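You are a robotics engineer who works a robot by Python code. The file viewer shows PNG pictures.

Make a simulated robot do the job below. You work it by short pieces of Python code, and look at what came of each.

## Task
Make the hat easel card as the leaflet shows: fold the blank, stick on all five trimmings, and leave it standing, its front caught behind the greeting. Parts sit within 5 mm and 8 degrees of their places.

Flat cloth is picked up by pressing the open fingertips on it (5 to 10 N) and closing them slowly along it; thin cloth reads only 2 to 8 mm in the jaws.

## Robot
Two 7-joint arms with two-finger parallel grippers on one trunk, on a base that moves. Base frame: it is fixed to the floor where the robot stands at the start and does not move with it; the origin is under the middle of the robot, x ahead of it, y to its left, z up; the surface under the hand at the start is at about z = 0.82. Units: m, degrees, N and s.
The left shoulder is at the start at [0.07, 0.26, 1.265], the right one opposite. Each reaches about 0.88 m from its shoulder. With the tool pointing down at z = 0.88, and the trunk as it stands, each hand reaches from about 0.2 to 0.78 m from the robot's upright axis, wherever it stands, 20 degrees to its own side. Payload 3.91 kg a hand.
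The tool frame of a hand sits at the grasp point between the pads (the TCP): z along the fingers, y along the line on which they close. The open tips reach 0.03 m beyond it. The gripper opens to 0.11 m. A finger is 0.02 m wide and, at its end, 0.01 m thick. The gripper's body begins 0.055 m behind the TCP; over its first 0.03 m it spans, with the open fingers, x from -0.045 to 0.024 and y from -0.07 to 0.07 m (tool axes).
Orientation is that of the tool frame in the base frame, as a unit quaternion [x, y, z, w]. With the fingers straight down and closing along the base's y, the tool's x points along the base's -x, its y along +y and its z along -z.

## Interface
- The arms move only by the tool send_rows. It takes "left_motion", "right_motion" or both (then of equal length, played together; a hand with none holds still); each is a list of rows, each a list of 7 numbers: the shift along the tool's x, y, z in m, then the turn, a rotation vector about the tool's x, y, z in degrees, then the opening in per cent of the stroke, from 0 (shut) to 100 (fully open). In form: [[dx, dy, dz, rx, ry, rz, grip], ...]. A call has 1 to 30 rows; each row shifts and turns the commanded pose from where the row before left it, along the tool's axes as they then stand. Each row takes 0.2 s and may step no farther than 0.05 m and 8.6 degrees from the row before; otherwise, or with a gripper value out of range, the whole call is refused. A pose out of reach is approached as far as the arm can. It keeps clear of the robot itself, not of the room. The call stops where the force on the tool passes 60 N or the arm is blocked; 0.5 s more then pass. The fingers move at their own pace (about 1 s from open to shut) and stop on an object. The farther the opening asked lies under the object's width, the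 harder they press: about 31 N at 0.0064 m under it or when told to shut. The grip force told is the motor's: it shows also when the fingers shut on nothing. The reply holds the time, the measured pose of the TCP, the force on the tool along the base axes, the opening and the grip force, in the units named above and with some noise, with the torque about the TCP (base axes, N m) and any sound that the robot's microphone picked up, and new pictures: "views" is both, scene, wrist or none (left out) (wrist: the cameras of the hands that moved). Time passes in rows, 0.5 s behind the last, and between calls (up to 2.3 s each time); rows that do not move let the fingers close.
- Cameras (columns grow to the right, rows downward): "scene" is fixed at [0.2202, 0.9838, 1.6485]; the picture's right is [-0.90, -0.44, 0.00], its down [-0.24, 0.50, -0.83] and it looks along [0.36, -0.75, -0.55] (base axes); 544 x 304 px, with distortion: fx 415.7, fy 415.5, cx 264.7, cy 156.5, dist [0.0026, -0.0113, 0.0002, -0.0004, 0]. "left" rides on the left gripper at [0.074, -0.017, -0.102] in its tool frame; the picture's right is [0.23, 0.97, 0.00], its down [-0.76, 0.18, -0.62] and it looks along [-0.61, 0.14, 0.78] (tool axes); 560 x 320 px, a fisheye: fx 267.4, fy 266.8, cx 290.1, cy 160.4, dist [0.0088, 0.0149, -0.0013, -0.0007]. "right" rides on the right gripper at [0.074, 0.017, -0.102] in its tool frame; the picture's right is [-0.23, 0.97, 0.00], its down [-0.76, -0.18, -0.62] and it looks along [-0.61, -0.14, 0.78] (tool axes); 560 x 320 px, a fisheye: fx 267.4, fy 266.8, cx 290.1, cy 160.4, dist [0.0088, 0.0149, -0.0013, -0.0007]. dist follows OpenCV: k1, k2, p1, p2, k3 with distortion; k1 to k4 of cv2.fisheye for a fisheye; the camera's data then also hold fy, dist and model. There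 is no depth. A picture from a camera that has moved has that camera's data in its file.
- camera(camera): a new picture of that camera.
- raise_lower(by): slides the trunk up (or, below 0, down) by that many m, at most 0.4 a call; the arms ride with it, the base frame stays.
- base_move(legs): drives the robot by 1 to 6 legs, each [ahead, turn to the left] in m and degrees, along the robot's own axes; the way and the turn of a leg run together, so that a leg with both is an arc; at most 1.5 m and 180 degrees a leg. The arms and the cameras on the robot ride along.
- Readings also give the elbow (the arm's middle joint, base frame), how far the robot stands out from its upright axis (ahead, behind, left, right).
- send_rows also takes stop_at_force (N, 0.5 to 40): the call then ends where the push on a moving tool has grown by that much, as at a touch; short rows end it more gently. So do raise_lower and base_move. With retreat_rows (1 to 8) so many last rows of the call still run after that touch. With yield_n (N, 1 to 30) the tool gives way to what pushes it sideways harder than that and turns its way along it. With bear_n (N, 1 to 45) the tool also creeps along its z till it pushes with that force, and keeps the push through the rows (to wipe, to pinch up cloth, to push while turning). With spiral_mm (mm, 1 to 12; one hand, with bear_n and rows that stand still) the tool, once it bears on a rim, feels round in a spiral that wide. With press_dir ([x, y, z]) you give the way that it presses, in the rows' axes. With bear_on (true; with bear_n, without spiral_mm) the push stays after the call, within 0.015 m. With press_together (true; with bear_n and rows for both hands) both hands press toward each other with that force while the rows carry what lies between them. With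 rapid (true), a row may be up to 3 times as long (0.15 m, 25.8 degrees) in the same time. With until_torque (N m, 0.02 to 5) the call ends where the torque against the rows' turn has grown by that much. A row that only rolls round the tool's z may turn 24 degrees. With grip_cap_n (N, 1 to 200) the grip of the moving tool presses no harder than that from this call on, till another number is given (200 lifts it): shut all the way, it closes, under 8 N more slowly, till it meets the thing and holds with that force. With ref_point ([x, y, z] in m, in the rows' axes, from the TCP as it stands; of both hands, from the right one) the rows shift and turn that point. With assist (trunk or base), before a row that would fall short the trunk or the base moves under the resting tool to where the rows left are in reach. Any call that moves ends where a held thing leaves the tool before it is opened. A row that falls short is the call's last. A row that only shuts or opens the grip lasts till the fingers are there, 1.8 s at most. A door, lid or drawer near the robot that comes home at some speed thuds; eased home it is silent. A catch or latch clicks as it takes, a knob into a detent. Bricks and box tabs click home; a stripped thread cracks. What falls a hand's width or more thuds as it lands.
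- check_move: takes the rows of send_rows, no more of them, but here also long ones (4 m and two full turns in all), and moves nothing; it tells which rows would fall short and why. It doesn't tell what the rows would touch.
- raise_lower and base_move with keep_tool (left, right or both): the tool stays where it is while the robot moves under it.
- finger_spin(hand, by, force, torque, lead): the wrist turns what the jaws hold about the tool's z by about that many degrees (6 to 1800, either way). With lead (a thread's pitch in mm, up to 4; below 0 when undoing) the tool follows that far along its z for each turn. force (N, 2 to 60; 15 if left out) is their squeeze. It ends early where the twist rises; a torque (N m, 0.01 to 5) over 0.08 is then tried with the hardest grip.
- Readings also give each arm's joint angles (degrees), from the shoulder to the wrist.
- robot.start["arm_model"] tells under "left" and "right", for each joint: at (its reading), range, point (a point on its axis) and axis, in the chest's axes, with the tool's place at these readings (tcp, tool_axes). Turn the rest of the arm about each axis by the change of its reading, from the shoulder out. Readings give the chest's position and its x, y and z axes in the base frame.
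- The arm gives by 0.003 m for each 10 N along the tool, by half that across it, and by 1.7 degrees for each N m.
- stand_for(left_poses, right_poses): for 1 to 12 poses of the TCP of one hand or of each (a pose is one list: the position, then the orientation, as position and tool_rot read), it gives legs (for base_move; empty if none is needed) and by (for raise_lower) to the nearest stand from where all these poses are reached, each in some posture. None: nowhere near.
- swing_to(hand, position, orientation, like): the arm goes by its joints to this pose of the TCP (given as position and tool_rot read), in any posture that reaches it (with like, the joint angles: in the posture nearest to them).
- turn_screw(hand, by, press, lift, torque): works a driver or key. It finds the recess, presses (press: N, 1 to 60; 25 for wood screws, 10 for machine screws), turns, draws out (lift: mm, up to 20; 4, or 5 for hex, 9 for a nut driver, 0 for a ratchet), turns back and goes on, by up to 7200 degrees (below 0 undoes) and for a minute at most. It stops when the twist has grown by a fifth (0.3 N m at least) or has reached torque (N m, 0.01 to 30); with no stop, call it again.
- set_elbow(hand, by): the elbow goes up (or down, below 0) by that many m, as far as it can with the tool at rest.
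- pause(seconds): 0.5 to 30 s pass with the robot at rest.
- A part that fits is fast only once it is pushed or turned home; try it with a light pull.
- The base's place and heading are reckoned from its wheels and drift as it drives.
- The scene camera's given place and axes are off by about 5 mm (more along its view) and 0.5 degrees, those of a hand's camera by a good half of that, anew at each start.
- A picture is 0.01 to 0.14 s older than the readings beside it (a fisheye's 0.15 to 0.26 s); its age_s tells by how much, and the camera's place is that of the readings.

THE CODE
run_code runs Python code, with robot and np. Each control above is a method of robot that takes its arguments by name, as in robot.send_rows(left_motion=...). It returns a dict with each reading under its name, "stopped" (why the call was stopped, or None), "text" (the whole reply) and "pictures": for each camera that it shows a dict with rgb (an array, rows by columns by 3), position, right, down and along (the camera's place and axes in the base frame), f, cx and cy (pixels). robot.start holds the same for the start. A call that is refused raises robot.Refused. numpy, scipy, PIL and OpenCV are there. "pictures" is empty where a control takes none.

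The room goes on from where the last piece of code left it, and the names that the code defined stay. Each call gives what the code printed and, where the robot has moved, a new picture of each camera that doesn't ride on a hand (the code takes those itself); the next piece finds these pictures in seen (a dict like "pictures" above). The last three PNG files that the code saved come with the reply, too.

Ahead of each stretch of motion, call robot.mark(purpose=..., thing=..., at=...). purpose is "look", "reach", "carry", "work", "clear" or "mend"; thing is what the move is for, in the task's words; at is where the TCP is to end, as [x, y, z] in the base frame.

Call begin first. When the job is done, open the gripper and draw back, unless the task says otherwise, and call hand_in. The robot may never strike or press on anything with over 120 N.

Request:
begin()

```text
The code runs in /workdir/runs/start0.
t: 0.0
left_position: [0.3824, 0.0618, 1.1113]
left_tool_rot: [-0.001, 1.0, 0.0, 0.001]
left_force: [-0.4, -0.3, -0.5]
left_torque: [0.0, 0.04, -0.01]
left_finger_gap: 0.11
left_gripper_force: 0.0
left_joint angles: [114.9, 10.1, -95.5, 125.1, -74.7, 19.4, -153.6]
left_elbow: [0.4124, 0.2952, 1.4204]
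right_position: [0.5208, -0.3713, 1.0892]
right_tool_rot: [-0.001, 1.0, 0.0, 0.001]
right_force: [0.0, 0.6, 0.9]
right_torque: [-0.03, -0.06, -0.03]
right_finger_gap: 0.11
right_gripper_force: 0.0
right_joint angles: [114.3, 46.6, -111.6, 100.1, -83.6, 15.6, 141.3]
right_elbow: [0.3319, -0.515, 1.37]
trunk travel left (down, up): [-0.775, 0.165]
robot x, y, heading: [0.0011, -0.0019, -0.1]
stands out: [0.574, 0.284, 0.366, 0.594]
chest position: [0.0004, -0.0003, 1.2654]
chest axes: [[1.0, 0.0, -0.0002], [0.0, 1.0, 0.0001], [0.0002, -0.0001, 1.0]]
at 0 s; pictures: scene
```

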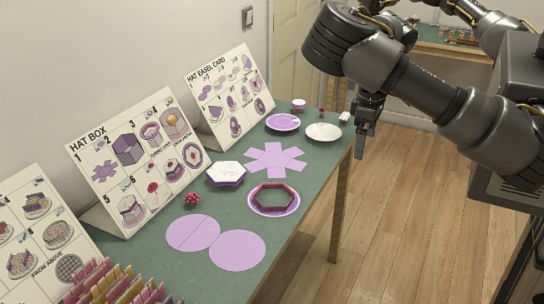

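```python
from PIL import Image
import cv2, os
print(os.getcwd())
print(robot.start.keys())
print(robot.start['arm_model'])
def save(p,name,s=2):
    im=Image.fromarray(p['rgb']); im=im.resize((im.width*s,im.height*s),Image.LANCZOS); im.save(name)
P0={}
for c in ['scene','left','right']:
    r=robot.camera(camera=c)
    p=r['pictures'][c]; P0[c]=p
    print(c,{k:v for k,v in p.items() if k!='rgb'})
    save(p,c+'.png',3)
```

```text
/workdir/runs/start0
dict_keys(['stopped', 'text', 't', 'left_position', 'left_tool_rot', 'left_force', 'left_torque', 'left_finger_gap', 'left_gripper_force', 'left_joint angles', 'left_elbow', 'right_position', 'right_tool_rot', 'right_force', 'right_torque', 'right_finger_gap', 'right_gripper_force', 'right_joint angles', 'right_elbow', 'trunk travel left (down, up)', 'robot x, y, heading', 'stands out', 'chest position', 'chest axes', 'pictures', 'arm_model'])
{'left': {'at': [114.91, 10.1, -95.51, 125.07, -74.69, 19.36, -153.57], 'range': [[-66.0, 170.0], [-23.0, 147.0], [-147.0, 147.0], [2.0, 144.0], [-84.0, 84.0], [-115.0, 115.0], [-172.0, 172.0]], 'point': [[0.0698, 0.188, 0.0001], [0.0698, 0.2603, 0.0], [0.1711, 0.2803, 0.0471], [0.4138, 0.2963, 0.1566], [0.3587, 0.0738, 0.109], [0.3817, 0.0624, 0.0359], [0.3818, 0.0624, -0.0191]], 'axis': [[0.0, -1.0, 0.0001], [-0.4214, 0.0001, 0.9069], [-0.8928, -0.1754, -0.4148], [0.4042, 0.0945, -0.9098], [-0.845, 0.4194, -0.3318], [0.4446, 0.8957, 0.0002], [-0.0004, -0.0001, 1.0]], 'slides': [False, False, False, False, False, False, False], 'tcp': [0.3818, 0.0624, -0.1541], 'tool_axes': [[-1.0, -0.0006, -0.0004], [-0.0006, 1.0, 0.0001], [0.0004, 0.0001, -1.0]]}, 'right': {'at': [114.28, 46.55, -111.59, 100.1, -83.65, 15.56, 141.27], 'range': [[-66.0, 170.0], [-23.0, 147.0], [-147.0, 147.0], [2.0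, 144.0], [-84.0, 84.0], [-115.0, 115.0], [-172.0, 172.0]], 'point': [[0.0698, -0.1876, 0.0001], [0.0698, -0.26, 0.0001], [0.1409, -0.3424, 0.0322], [0.3307, -0.5148, 0.1054], [0.5037, -0.3579, 0.089], [0.5199, -0.3709, 0.0143], [0.5199, -0.3709, -0.0407]], 'axis': [[0.0, -1.0, 0.0001], [0.4113, -0.0001, -0.9115], [0.6268, -0.726, 0.2829], [-0.139, 0.2532, 0.9574], [0.7515, -0.6026, 0.2684], [0.6256, 0.7802, 0.0001], [0.0002, -0.0001, -1.0]], 'slides': [False, False, False, False, False, False, False], 'tcp': [0.52, -0.3709, -0.1757], 'tool_axes': [[-1.0, -0.0001, -0.0002], [-0.0001, 1.0, -0.0001], [0.0002, -0.0001, -1.0]]}}
scene {'position': array([0.2202, 0.9838, 1.6485]), 'right': array([-0.8996, -0.4367,  0.    ]), 'down': array([-0.241 ,  0.4965, -0.8339]), 'along': array([ 0.3641, -0.7502, -0.5519]), 'f': 415.7, 'cx': 264.7, 'cy': 156.5, 'fy': 415.5, 'dist': array([ 0.0026, -0.0113,  0.0002, -0.0004,  0.    ]), 'model': 'radial', 'age_s': 0.045}
left {'position': array([0.3073, 0.046 , 1.2133]), 'right': array([-2.284e-01,  9.736e-01, -4.000e-04]), 'down': array([0.7604, 0.1786, 0.6245]), 'along': array([ 0.608 ,  0.1423, -0.7811]), 'f': 267.4, 'cx': 290.1, 'cy': 160.4, 'fy': 266.8, 'dist': array([ 0.0088,  0.0149, -0.0013, -0.0007]), 'model': 'fisheye', 'age_s': 0.191}
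right {'position': array([ 0.4463, -0.354 ,  1.1923]), 'right': array([0.2273, 0.9739, 0.0015]), 'down': array([ 0.7622, -0.1789,  0.6221]), 'along': array([ 0.606 , -0.1403, -0.783 ]), 'f': 267.4, 'cx': 290.1, 'cy': 160.4, 'fy': 266.8, 'dist': array([ 0.0088,  0.0149, -0.0013, -0.0007]), 'model': 'fisheye', 'age_s': 0.181}
at 0 s; pictures: scene.png, left.png, right.png
```

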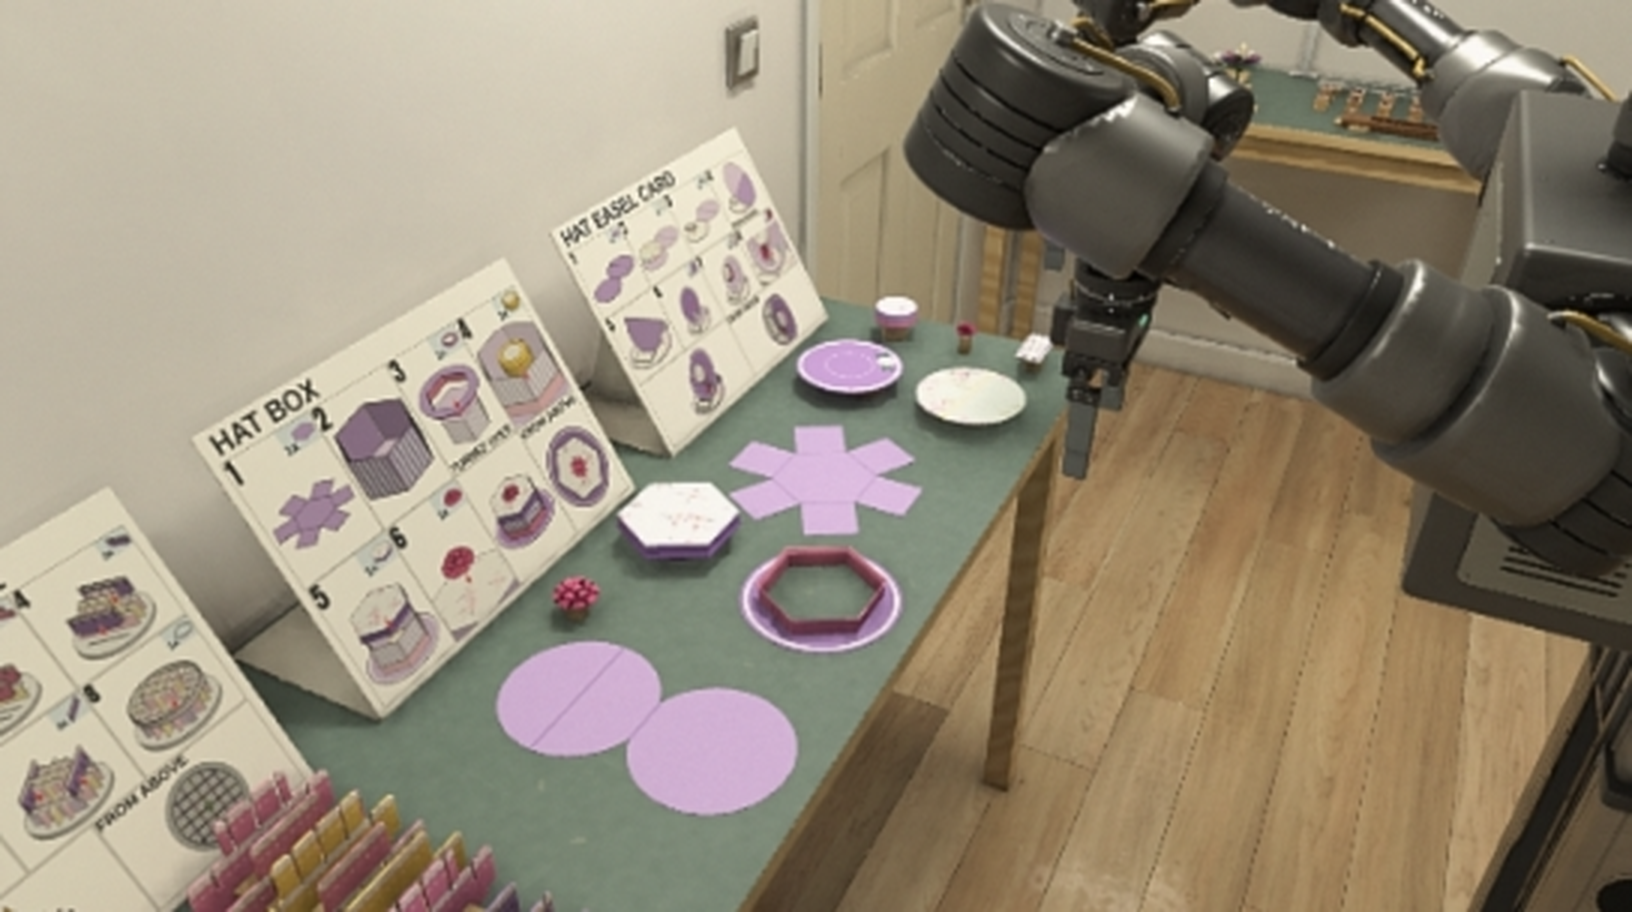

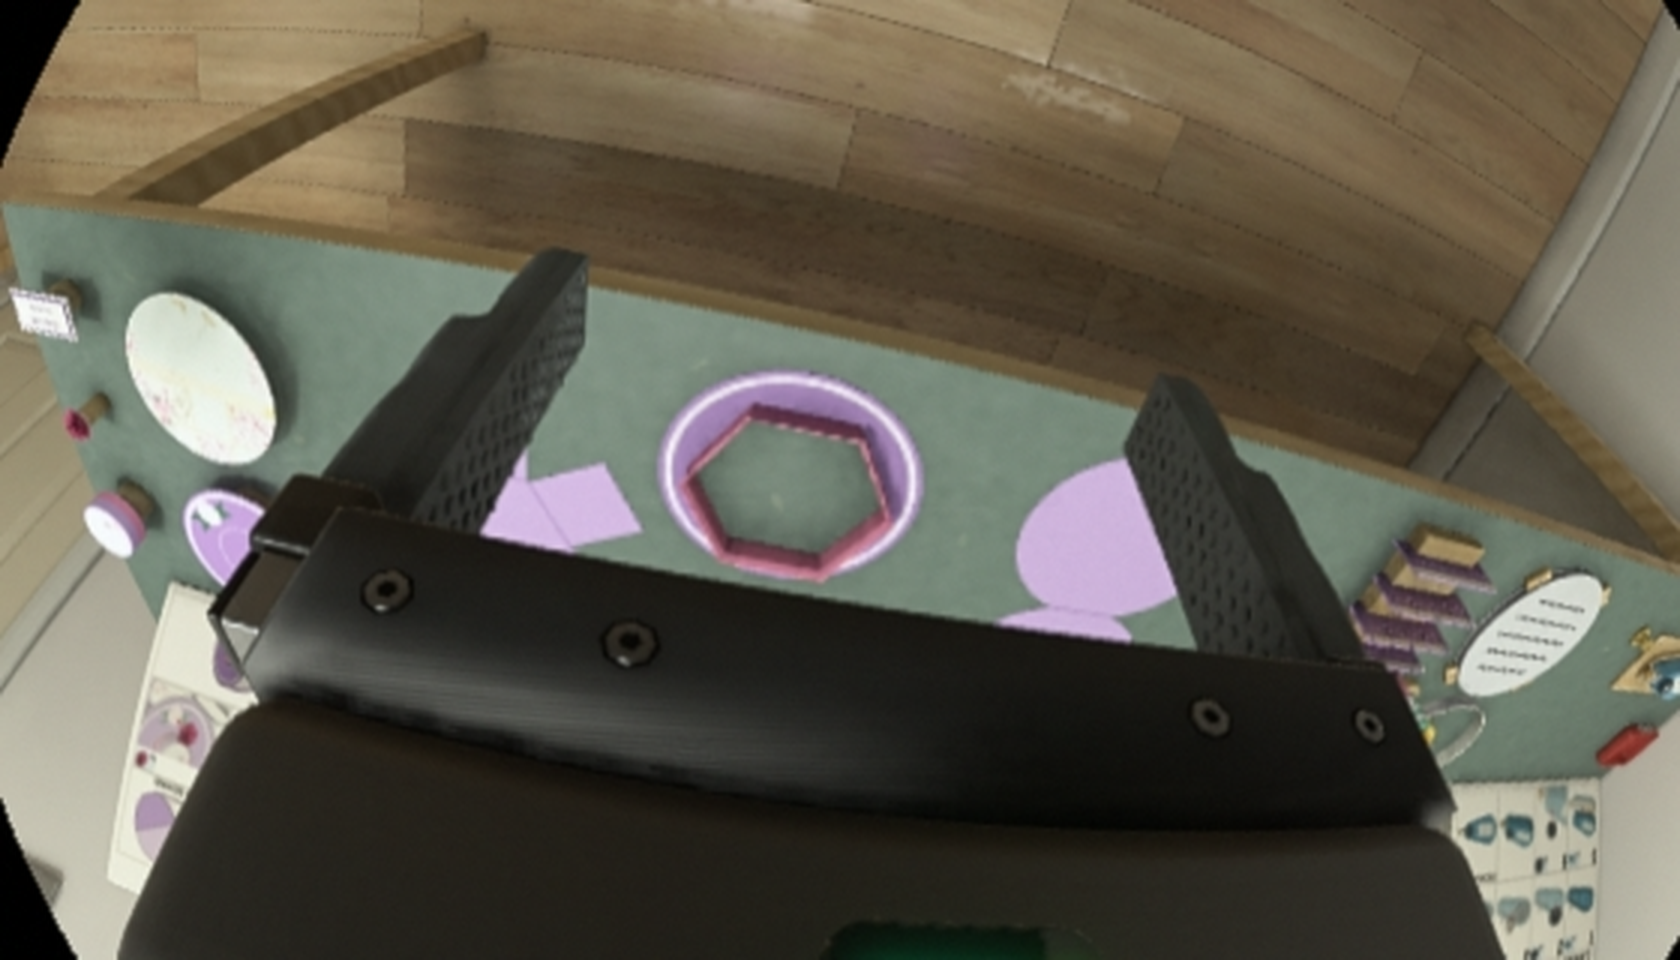

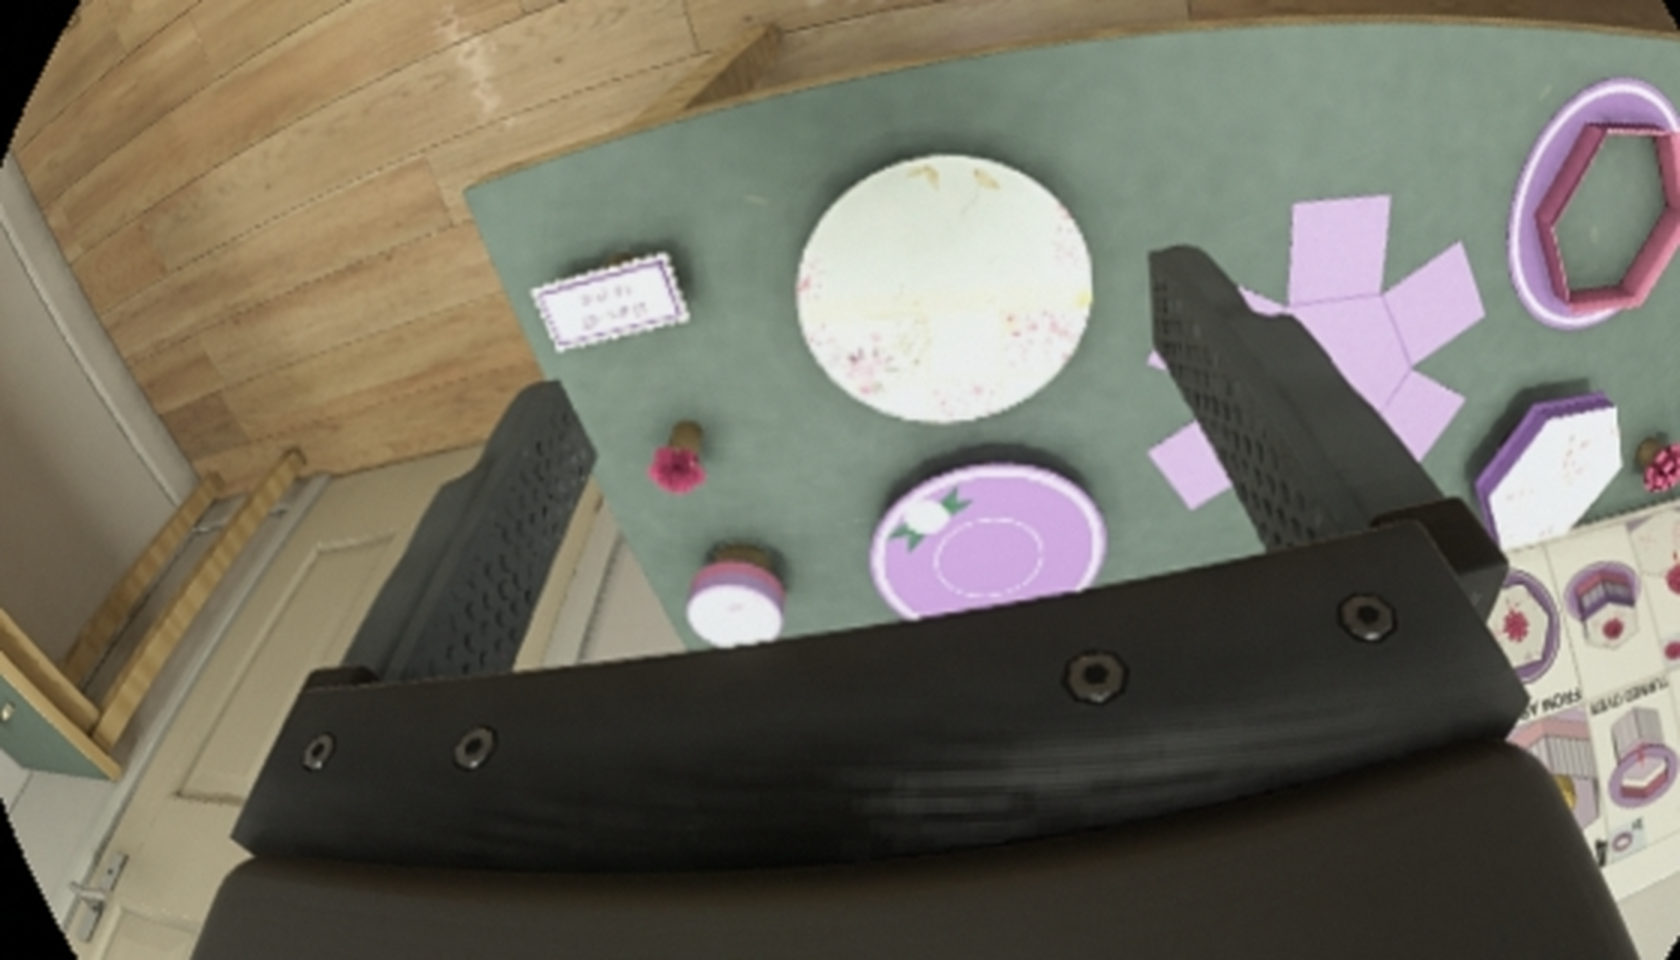

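```python
from scipy.spatial.transform import Rotation as R, Slerp
def Kof(p): return np.array([[p['f'],0,p['cx']],[0,p['fy'],p['cy']],[0,0,1.]])
def Rof(p):
    M=np.array([p['right'],p['down'],p['along']]).T
    u,s,vt=np.linalg.svd(M); return u@vt
def ray(p,uv):
    uv=np.array(uv,float).reshape(-1,1,2)
    if p['model']=='fisheye':
        x=(uv[:,0,0]-p['cx'])/p['f']; y=(uv[:,0,1]-p['cy'])/p['fy']
        td=np.hypot(x,y); th=td.copy(); k=p['dist']
        for i in range(20):
            th=td/(1+k[0]*th**2+k[1]*th**4+k[2]*th**6+k[3]*th**8)
        s=np.sin(th)/np.maximum(td,1e-9)
        d=np.stack([x*s,y*s,np.cos(th)],1)
    else:
        n=cv2.undistortPoints(uv,Kof(p),np.array(p['dist'])).reshape(-1,2)
        d=np.c_[n,np.ones(len(n))]; d/=np.linalg.norm(d,axis=1)[:,None]
    return d@Rof(p).T
def onz(p,uv,z):
    d=ray(p,uv); t=(z-p['position'][2])/d[:,2]
    o=p['position']+d*t[:,None]
    return o[0] if np.ndim(uv)==1 else o
def proj(p,X):
    X=np.array(X,float); one=X.ndim==1; X=X.reshape(-1,3)
    c=(X-p['position'])@Rof(p)
    if p['model']=='fisheye':
        r=np.hypot(c[:,0],c[:,1]); th=np.arctan2(r,c[:,2]); k=p['dist']
        td=th*(1+k[0]*th**2+k[1]*th**4+k[2]*th**6+k[3]*th**8)
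        s=td/np.maximum(r,1e-12)
        o=np.stack([p['cx']+p['f']*c[:,0]*s,p['cy']+p['fy']*c[:,1]*s],1)
    else:
        x=c[:,0]/c[:,2]; y=c[:,1]/c[:,2]; k=p['dist']; r2=x*x+y*y
        f=1+k[0]*r2+k[1]*r2**2+k[4]*r2**3
        xd=x*f+2*k[2]*x*y+k[3]*(r2+2*x*x); yd=y*f+k[2]*(r2+2*y*y)+2*k[3]*x*y
        o=np.stack([p['cx']+p['f']*xd,p['cy']+p['fy']*yd],1)
    return o[0] if one else o
def tri(obs):
    A=np.zeros((3,3)); b=np.zeros(3); L=[]
    for p,uv in obs:
        d=ray(p,uv)[0]; M=np.eye(3)-np.outer(d,d); A+=M; b+=M@p['position']; L.append((M,p['position']))
    X=np.linalg.solve(A,b)
    return X,[round(float(np.linalg.norm(M@(X-o))),4) for M,o in L]
def stack(cam,n=6):
    ps=[robot.camera(camera=cam)['pictures'][cam] for i in range(n)]
    p=dict(ps[-1]); p['rgb']=np.mean([q['rgb'].astype(float) for q in ps],0).round().astype(np.uint8)
    for k in ['position','right','down','along']: p[k]=np.mean([q[k] for q in ps],0)
    return p
def crop(p,box,name,s=6):
    im=Image.fromarray(p['rgb']).crop(box); im=im.resize((im.width*s,im.height*s),Image.BICUBIC); im.save(name)
def plane_view(p,o,ex,ey,w,h,res):
    # image with origin o at top-left, ex to the right, ey downward
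    u,v=np.meshgrid(np.arange(int(w/res)),np.arange(int(h/res)))
    X=np.array(o)+u.reshape(-1,1)*res*np.array(ex)+v.reshape(-1,1)*res*np.array(ey)
    q=proj(p,X).astype(np.float32).reshape(u.shape+(2,))
    return cv2.remap(p['rgb'],q[...,0],q[...,1],cv2.INTER_CUBIC)
def top(p,x0,x1,y0,y1,z,res,name=None,grid=0.05):
    im=plane_view(p,[x1,y1,z],[0,-1,0],[-1,0,0],y1-y0,x1-x0,res).copy()
    if grid:
        ov=im.copy()
        for x in np.arange(np.ceil(x0/grid)*grid,x1,grid):
            v=int(round((x1-x)/res)); cv2.line(ov,(0,v),(im.shape[1],v),(255,255,0),1); cv2.putText(im,'%.2f'%x,(2,v-2),0,0.45,(0,0,255),1)
        for y in np.arange(np.ceil(y0/grid)*grid,y1,grid):
            u=int(round((y1-y)/res)); cv2.line(ov,(u,0),(u,im.shape[0]),(255,255,0),1); cv2.putText(im,'%.2f'%y,(u+2,12),0,0.45,(0,0,255),1)
        im=cv2.addWeighted(im,0.7,ov,0.3,0)
    if name: Image.fromarray(im).save(name)
    return im
S0=stack('scene',10); L0=stack('left'); R0=stack('right')
crop(S0,(175,35,285,160),'a.png',9)
top(S0,0.3,0.95,-0.7,0.6,0.82,0.0008,'b.png')
top(R0,0.3,0.85,-0.7,0.1,0.82,0.0006,'c.png')
```

```text
at 0 s; pictures: a.png, b.png, c.png
```

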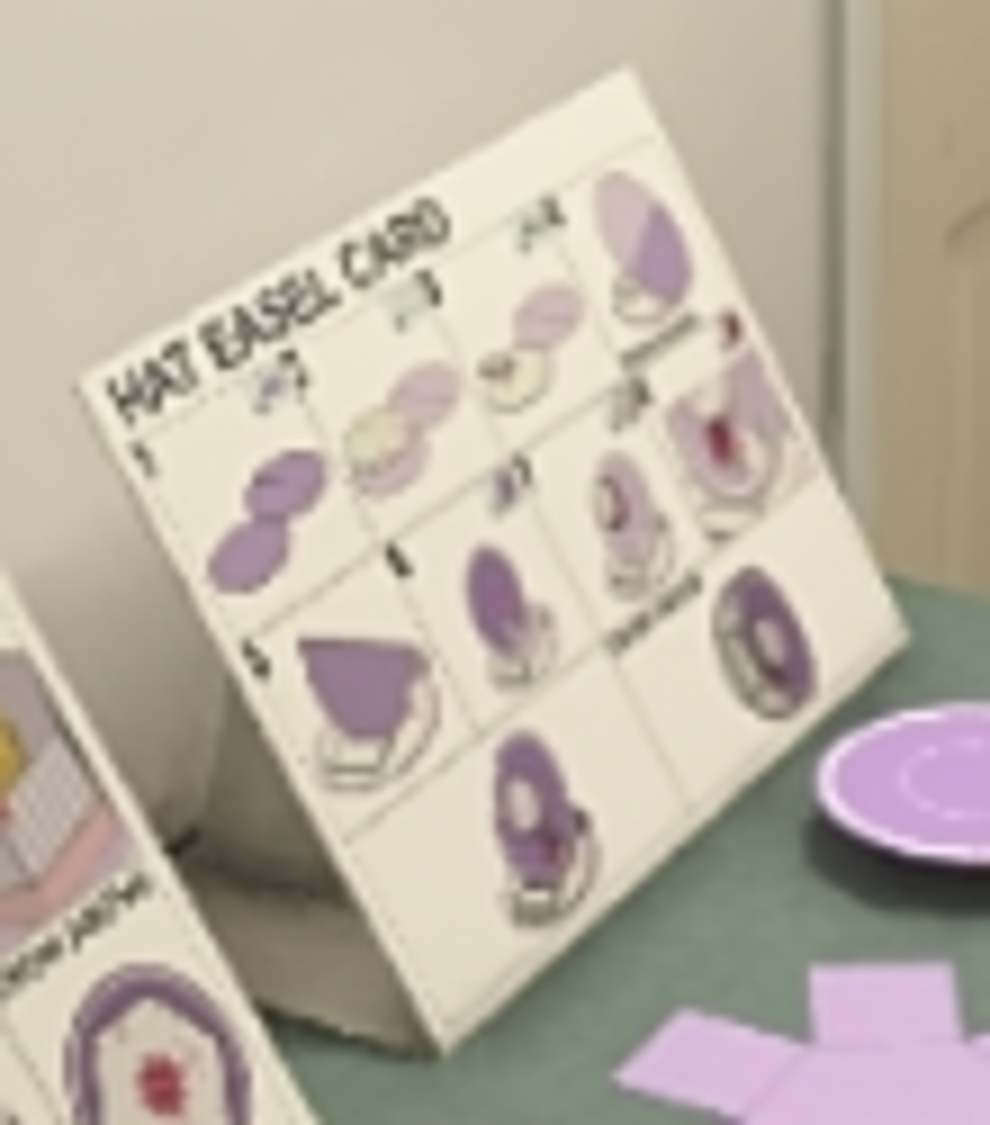

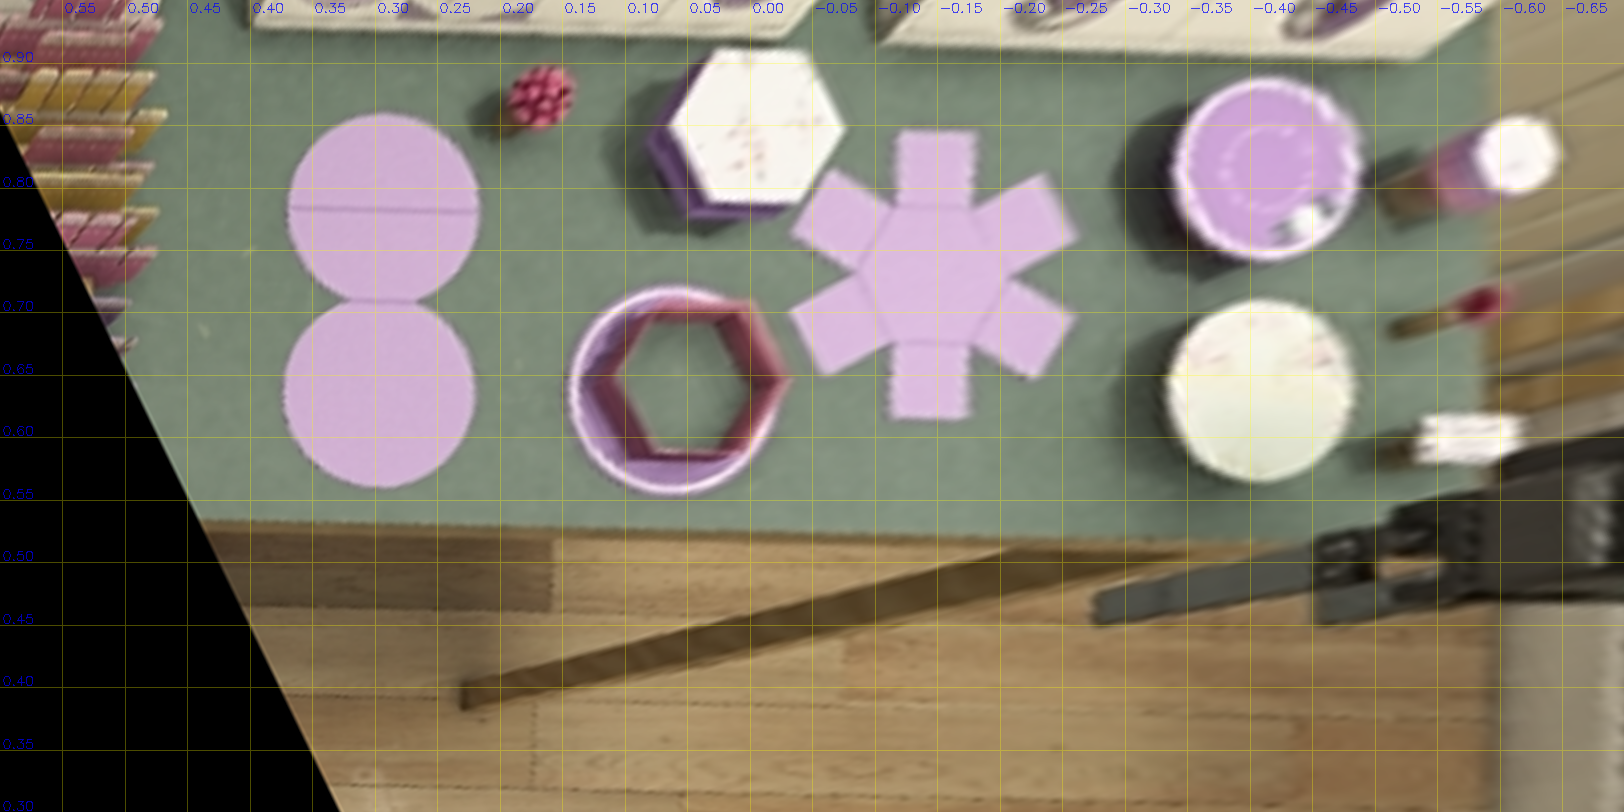

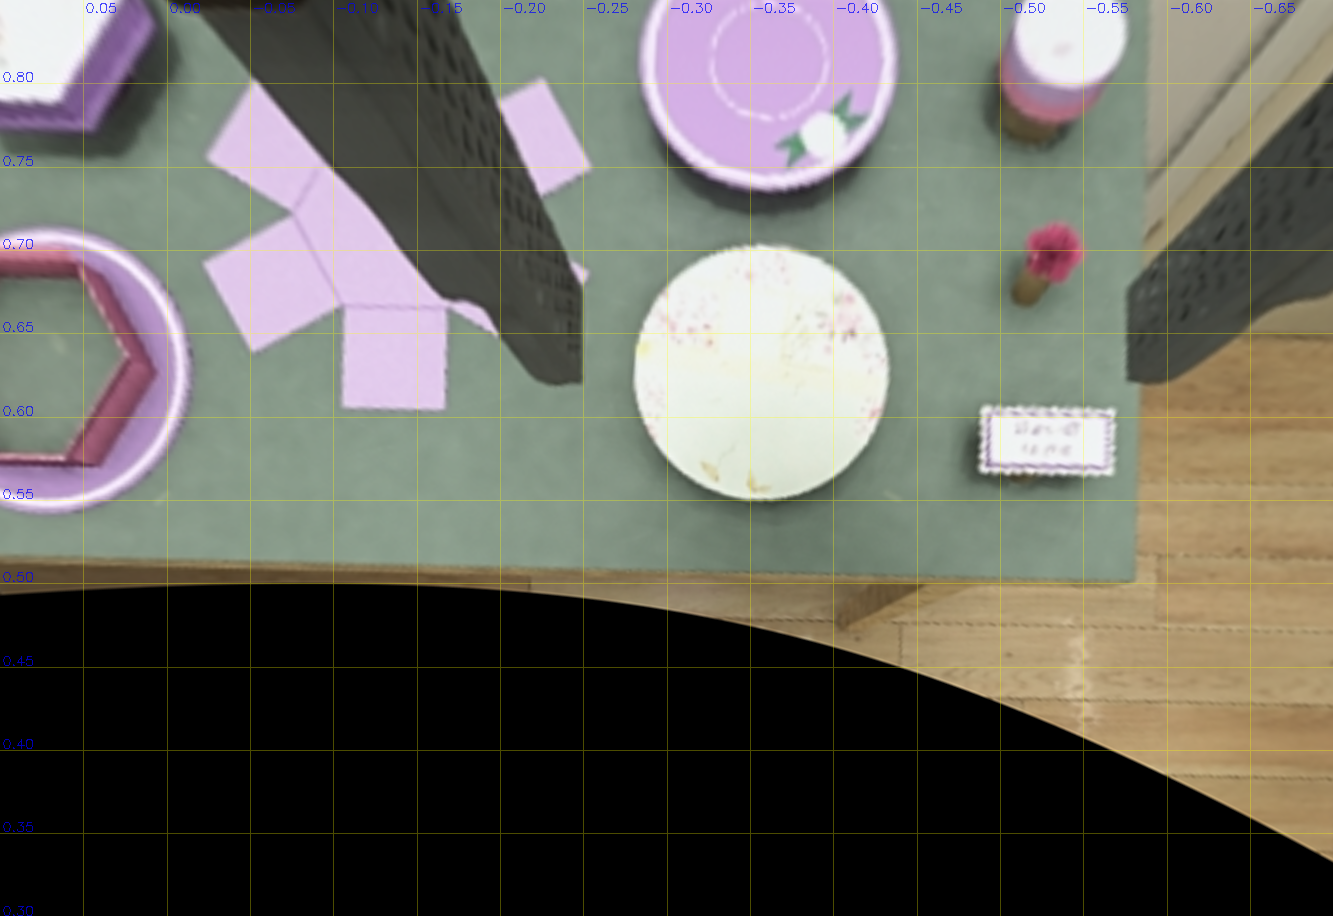

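```python
from scipy.optimize import least_squares
def cp(box,s,u,v): return (box[0]+(u+0.5)/s-0.5, box[1]+(v+0.5)/s-0.5)
b=(175,35)
TL,TR,BR,BL=[cp(b,9,*q) for q in [(75,380),(628,65),(910,635),(445,1055)]]
bl=onz(S0,BL,0.82); br=onz(S0,BR,0.82); print(bl,br)
def f(x): return np.r_[proj(S0,bl+x)-TL,proj(S0,br+x)-TR, 1000*x@(br-bl)]
s=least_squares(f,[0.1,0,0.3]); print(s.x,s.fun)
LF=dict(bl=bl,br=br,up=s.x)
# trimmings by two views
for nm,a,c in [('greeting',(1034,348),(611,302)),('flower',(965,329),(678,469)),('crown',(896,305),(735,613)),('liner',(970,396),(945,288)),('brim',(849,366),(988,556)),('hexcorner',(857,532),(1389,196))]:
    print(nm,tri([(S0,cp((0,0),3,*a)),(R0,cp((0,0),3,*c))]))
last=robot.start
print(robot.start['text'])
```

```text
[ 0.91507573 -0.10537318  0.82      ] [ 0.90367235 -0.53585668  0.82      ]
[ 0.15120399 -0.00407267  0.2635162 ] [-0.13305886  0.20108745  0.13829919 -0.21976659  0.02897992]
greeting (array([ 0.58012627, -0.51290677,  0.84997378]), [0.0057, 0.0057])
flower (array([ 0.68191347, -0.51638272,  0.85340866]), [0.0051, 0.0051])
crown (array([ 0.78783965, -0.51968548,  0.86510711]), [0.0054, 0.0054])
liner (array([ 0.61575603, -0.35552148,  0.84624354]), [0.0069, 0.0069])
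brim (array([ 0.79082918, -0.3611011 ,  0.84606468]), [0.0037, 0.0037])
hexcorner (array([ 0.63984948, -0.08216749,  0.79470558]), [0.0206, 0.0206])
t: 0.0
left_position: [0.3824, 0.0618, 1.1113]
left_tool_rot: [-0.001, 1.0, 0.0, 0.001]
left_force: [-0.4, -0.3, -0.5]
left_torque: [0.0, 0.04, -0.01]
left_finger_gap: 0.11
left_gripper_force: 0.0
left_joint angles: [114.9, 10.1, -95.5, 125.1, -74.7, 19.4, -153.6]
left_elbow: [0.4124, 0.2952, 1.4204]
right_position: [0.5208, -0.3713, 1.0892]
right_tool_rot: [-0.001, 1.0, 0.0, 0.001]
right_force: [0.0, 0.6, 0.9]
right_torque: [-0.03, -0.06, -0.03]
right_finger_gap: 0.11
right_gripper_force: 0.0
right_joint angles: [114.3, 46.6, -111.6, 100.1, -83.6, 15.6, 141.3]
right_elbow: [0.3319, -0.515, 1.37]
trunk travel left (down, up): [-0.775, 0.165]
robot x, y, heading: [0.0011, -0.0019, -0.1]
stands out: [0.574, 0.284, 0.366, 0.594]
chest position: [0.0004, -0.0003, 1.2654]
chest axes: [[1.0, 0.0, -0.0002], [0.0, 1.0, 0.0001], [0.0002, -0.0001, 1.0]]
at 0 s; pictures: none, as the robot has not moved
```

```python
ST={'r':robot.start}
def upd(r):
    if 'left_position' in r: ST['r']=r
    return r
def pose(h):
    r=ST['r']; return np.array(r[h+'_position'],float), R.from_quat(r[h+'_tool_rot'])
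GR={'left':100.,'right':100.}
def frame(z,y=None,x=None):
    z=np.array(z,float); z/=np.linalg.norm(z)
    if y is not None:
        y=np.array(y,float); y=y-z*(y@z); y/=np.linalg.norm(y); x=np.cross(y,z)
    else:
        x=np.array(x,float); x=x-z*(x@z); x/=np.linalg.norm(x); y=np.cross(z,x)
    return R.from_matrix(np.array([x,y,z]).T)
def torows(p0,r0,seq):
    rows=[]
    for p,r,g in seq:
        d=r0.inv().apply(np.array(p)-p0); w=(r0.inv()*r).as_rotvec(degrees=True)
        rows.append([float(v) for v in (*d,*w,g)]); p0=np.array(p,float); r0=r
    return rows
def sample(p0,r0,g0,wps,v=0.04,w=7.0,n=None,ease=True,smooth=0):
    # wps: list of (pos,rot,grip); constant pace with soft ends
    P=[np.array(p0,float)];Q=[r0];G=[g0]
    for p,r,g in wps:
        P.append(P[-1] if p is None else np.array(p,float)); Q.append(Q[-1] if r is None else r); G.append(G[-1] if g is None else g)
    c=[max(np.linalg.norm(P[i+1]-P[i])/v,np.degrees((Q[i].inv()*Q[i+1]).magnitude())/w,1e-3) for i in range(len(wps))]
    T=np.r_[0,np.cumsum(c)]
    if n is None: n=max(1,int(np.ceil(T[-1]+(1.0 if ease and T[-1]>2 else 0))))
    wt=np.ones(n)
    if ease and n>3: wt[0]=wt[-1]=0.5
    t=np.cumsum(wt)/wt.sum()*T[-1]; t=np.minimum(t,T[-1])
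    sl=Slerp(T,R.concatenate(Q)); P=np.array(P)
    pts=np.array([[np.interp(ti,T,P[:,k]) for k in range(3)] for ti in t])
    for it in range(smooth):
        ext=np.vstack([P[0],pts]); pts[:-1]=0.25*ext[:-2]+0.5*ext[1:-1]+0.25*ext[2:]
    return [(pts[i],sl(ti),float(np.interp(ti,T,G))) for i,ti in enumerate(t)]
def brief(r,hs=('left','right')):
    print('t',r.get('t'),'stopped:',r['stopped'])
    for h in hs:
        print(' ',h,'p',r[h+'_position'],'z',np.round(R.from_quat(r[h+'_tool_rot']).apply([0,0,1]),3),'F',r[h+'_force'],'T',r[h+'_torque'],'gap',r[h+'_finger_gap'],'gf',r[h+'_gripper_force'],'q',r[h+'_joint angles'])
    known=('t:','left_','right_','trunk travel','robot x','stands out','chest ')
    for l in r['text'].split('\n'):
        if l and not l.startswith(known): print('  >',l)
def go(h,wps,v=0.04,w=7.0,n=None,hold=0,ease=True,smooth=0,start=None,quiet=False,**kw):
    p0,r0=pose(h) if start is None else start
    seq=sample(p0,r0,GR[h],wps,v,w,n,ease,smooth); seq+= [seq[-1]]*hold
    rows=torows(p0,r0,seq)
    for i in range(0,len(rows),30):
        r=upd(robot.send_rows(**{h+'_motion':rows[i:i+30]},**kw))
        if r['stopped']: break
    GR[h]=seq[-1][2]
    if not quiet: brief(r,(h,))
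    return r
def chk(h,wps):
    p0,r0=pose(h); seq=[]
    p,r=p0,r0
    for a,b,g in wps:
        p=p if a is None else a; r=r if b is None else b; seq.append((p,r,GR[h]))
    r=robot.check_move(**{h+'_motion':torows(p0,r0,seq)}); print(r['text']); return r
CAM={'left':np.array([0.074,-0.017,-0.102]),'right':np.array([0.074,0.017,-0.102])}
ex=(br-bl)/np.linalg.norm(br-bl); eu=s.x/np.linalg.norm(s.x); en=np.cross(ex,eu); print(ex,eu,en)
LF.update(ex=ex,eu=eu,en=en)
def lookpose(h,target,dist,pitch,off=25,yaw=0):
    # view ray pitched down by pitch; it lies off degrees from tool z
    Rz=R.from_euler('z',yaw,degrees=True)
    d=Rz.apply([np.cos(np.radians(pitch)),0,-np.sin(np.radians(pitch))])
    a=np.radians(pitch+off); rot=Rz*frame([np.cos(a),0,-np.sin(a)],y=[0,1,0])
    c=np.array(target)-dist*d
    return c-rot.apply(CAM[h]),rot
ctr=(bl+br)/2+eu*0.135
pl,rl=lookpose('right',ctr,0.33,30,25); print(pl)
chk('right',[(pl,rl,None)])
```

```text
[-0.02648041 -0.99964933  0.        ] [ 0.49764002 -0.0134039   0.86728008] [-0.86697596  0.02296594  0.49782046]
[ 0.80988911 -0.33942446  1.06097396]
every row is in reach
at 0 s; pictures: scene
```

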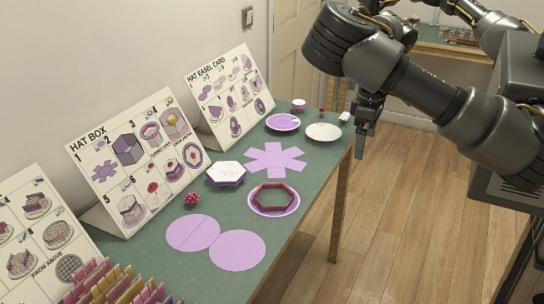

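```python
robot.mark(purpose='look',thing='leaflet',at=[float(v) for v in pl])
p0,r0=pose('right')
mid=p0+(pl-p0)*0.4; rm=r0*R.from_rotvec((r0.inv()*rl).as_rotvec()*0.15)
go('right',[(mid,rm,None)])
R1=stack('right')
go('right',[(pl,rl,None)])
R2=stack('right')
save(R1,'a.png',3); save(R2,'b.png',3)
def leaf(p,name,u0=0,u1=0.43,v0=0,v1=0.305,res=0.0003):
    im=plane_view(p,LF['bl']+LF['ex']*u0+LF['eu']*v1,LF['ex'],-LF['eu'],u1-u0,v1-v0,res); Image.fromarray(im).save(name); return im
leaf(R2,'c.png');
```

```text
t 1.3 stopped: None
  right p [0.6358, -0.3593, 1.0766] z [ 0.086 -0.002 -0.996] F [0.1, -0.6, 0.3] T [-0.01, 0.01, -0.01] gap 0.11 gf 0.1 q [112.4, 31.5, -123.1, 72.7, -71.6, 20.9, 130.2]
  > right joints allow a turn about the tool's z of: [40.0, -310.0]
t 3.0 stopped: None
  right p [0.8106, -0.3369, 1.0631] z [ 0.576  0.001 -0.817] F [-0.4, 0.4, 0.7] T [-0.02, 0.02, 0.02] gap 0.11 gf 0.2 q [101.4, 22.2, -123.0, 48.3, -43.8, 7.9, 126.2]
  > right joints allow a turn about the tool's z of: [330.0, -310.0]
at 3 s; pictures: scene, a.png, b.png, c.png
```

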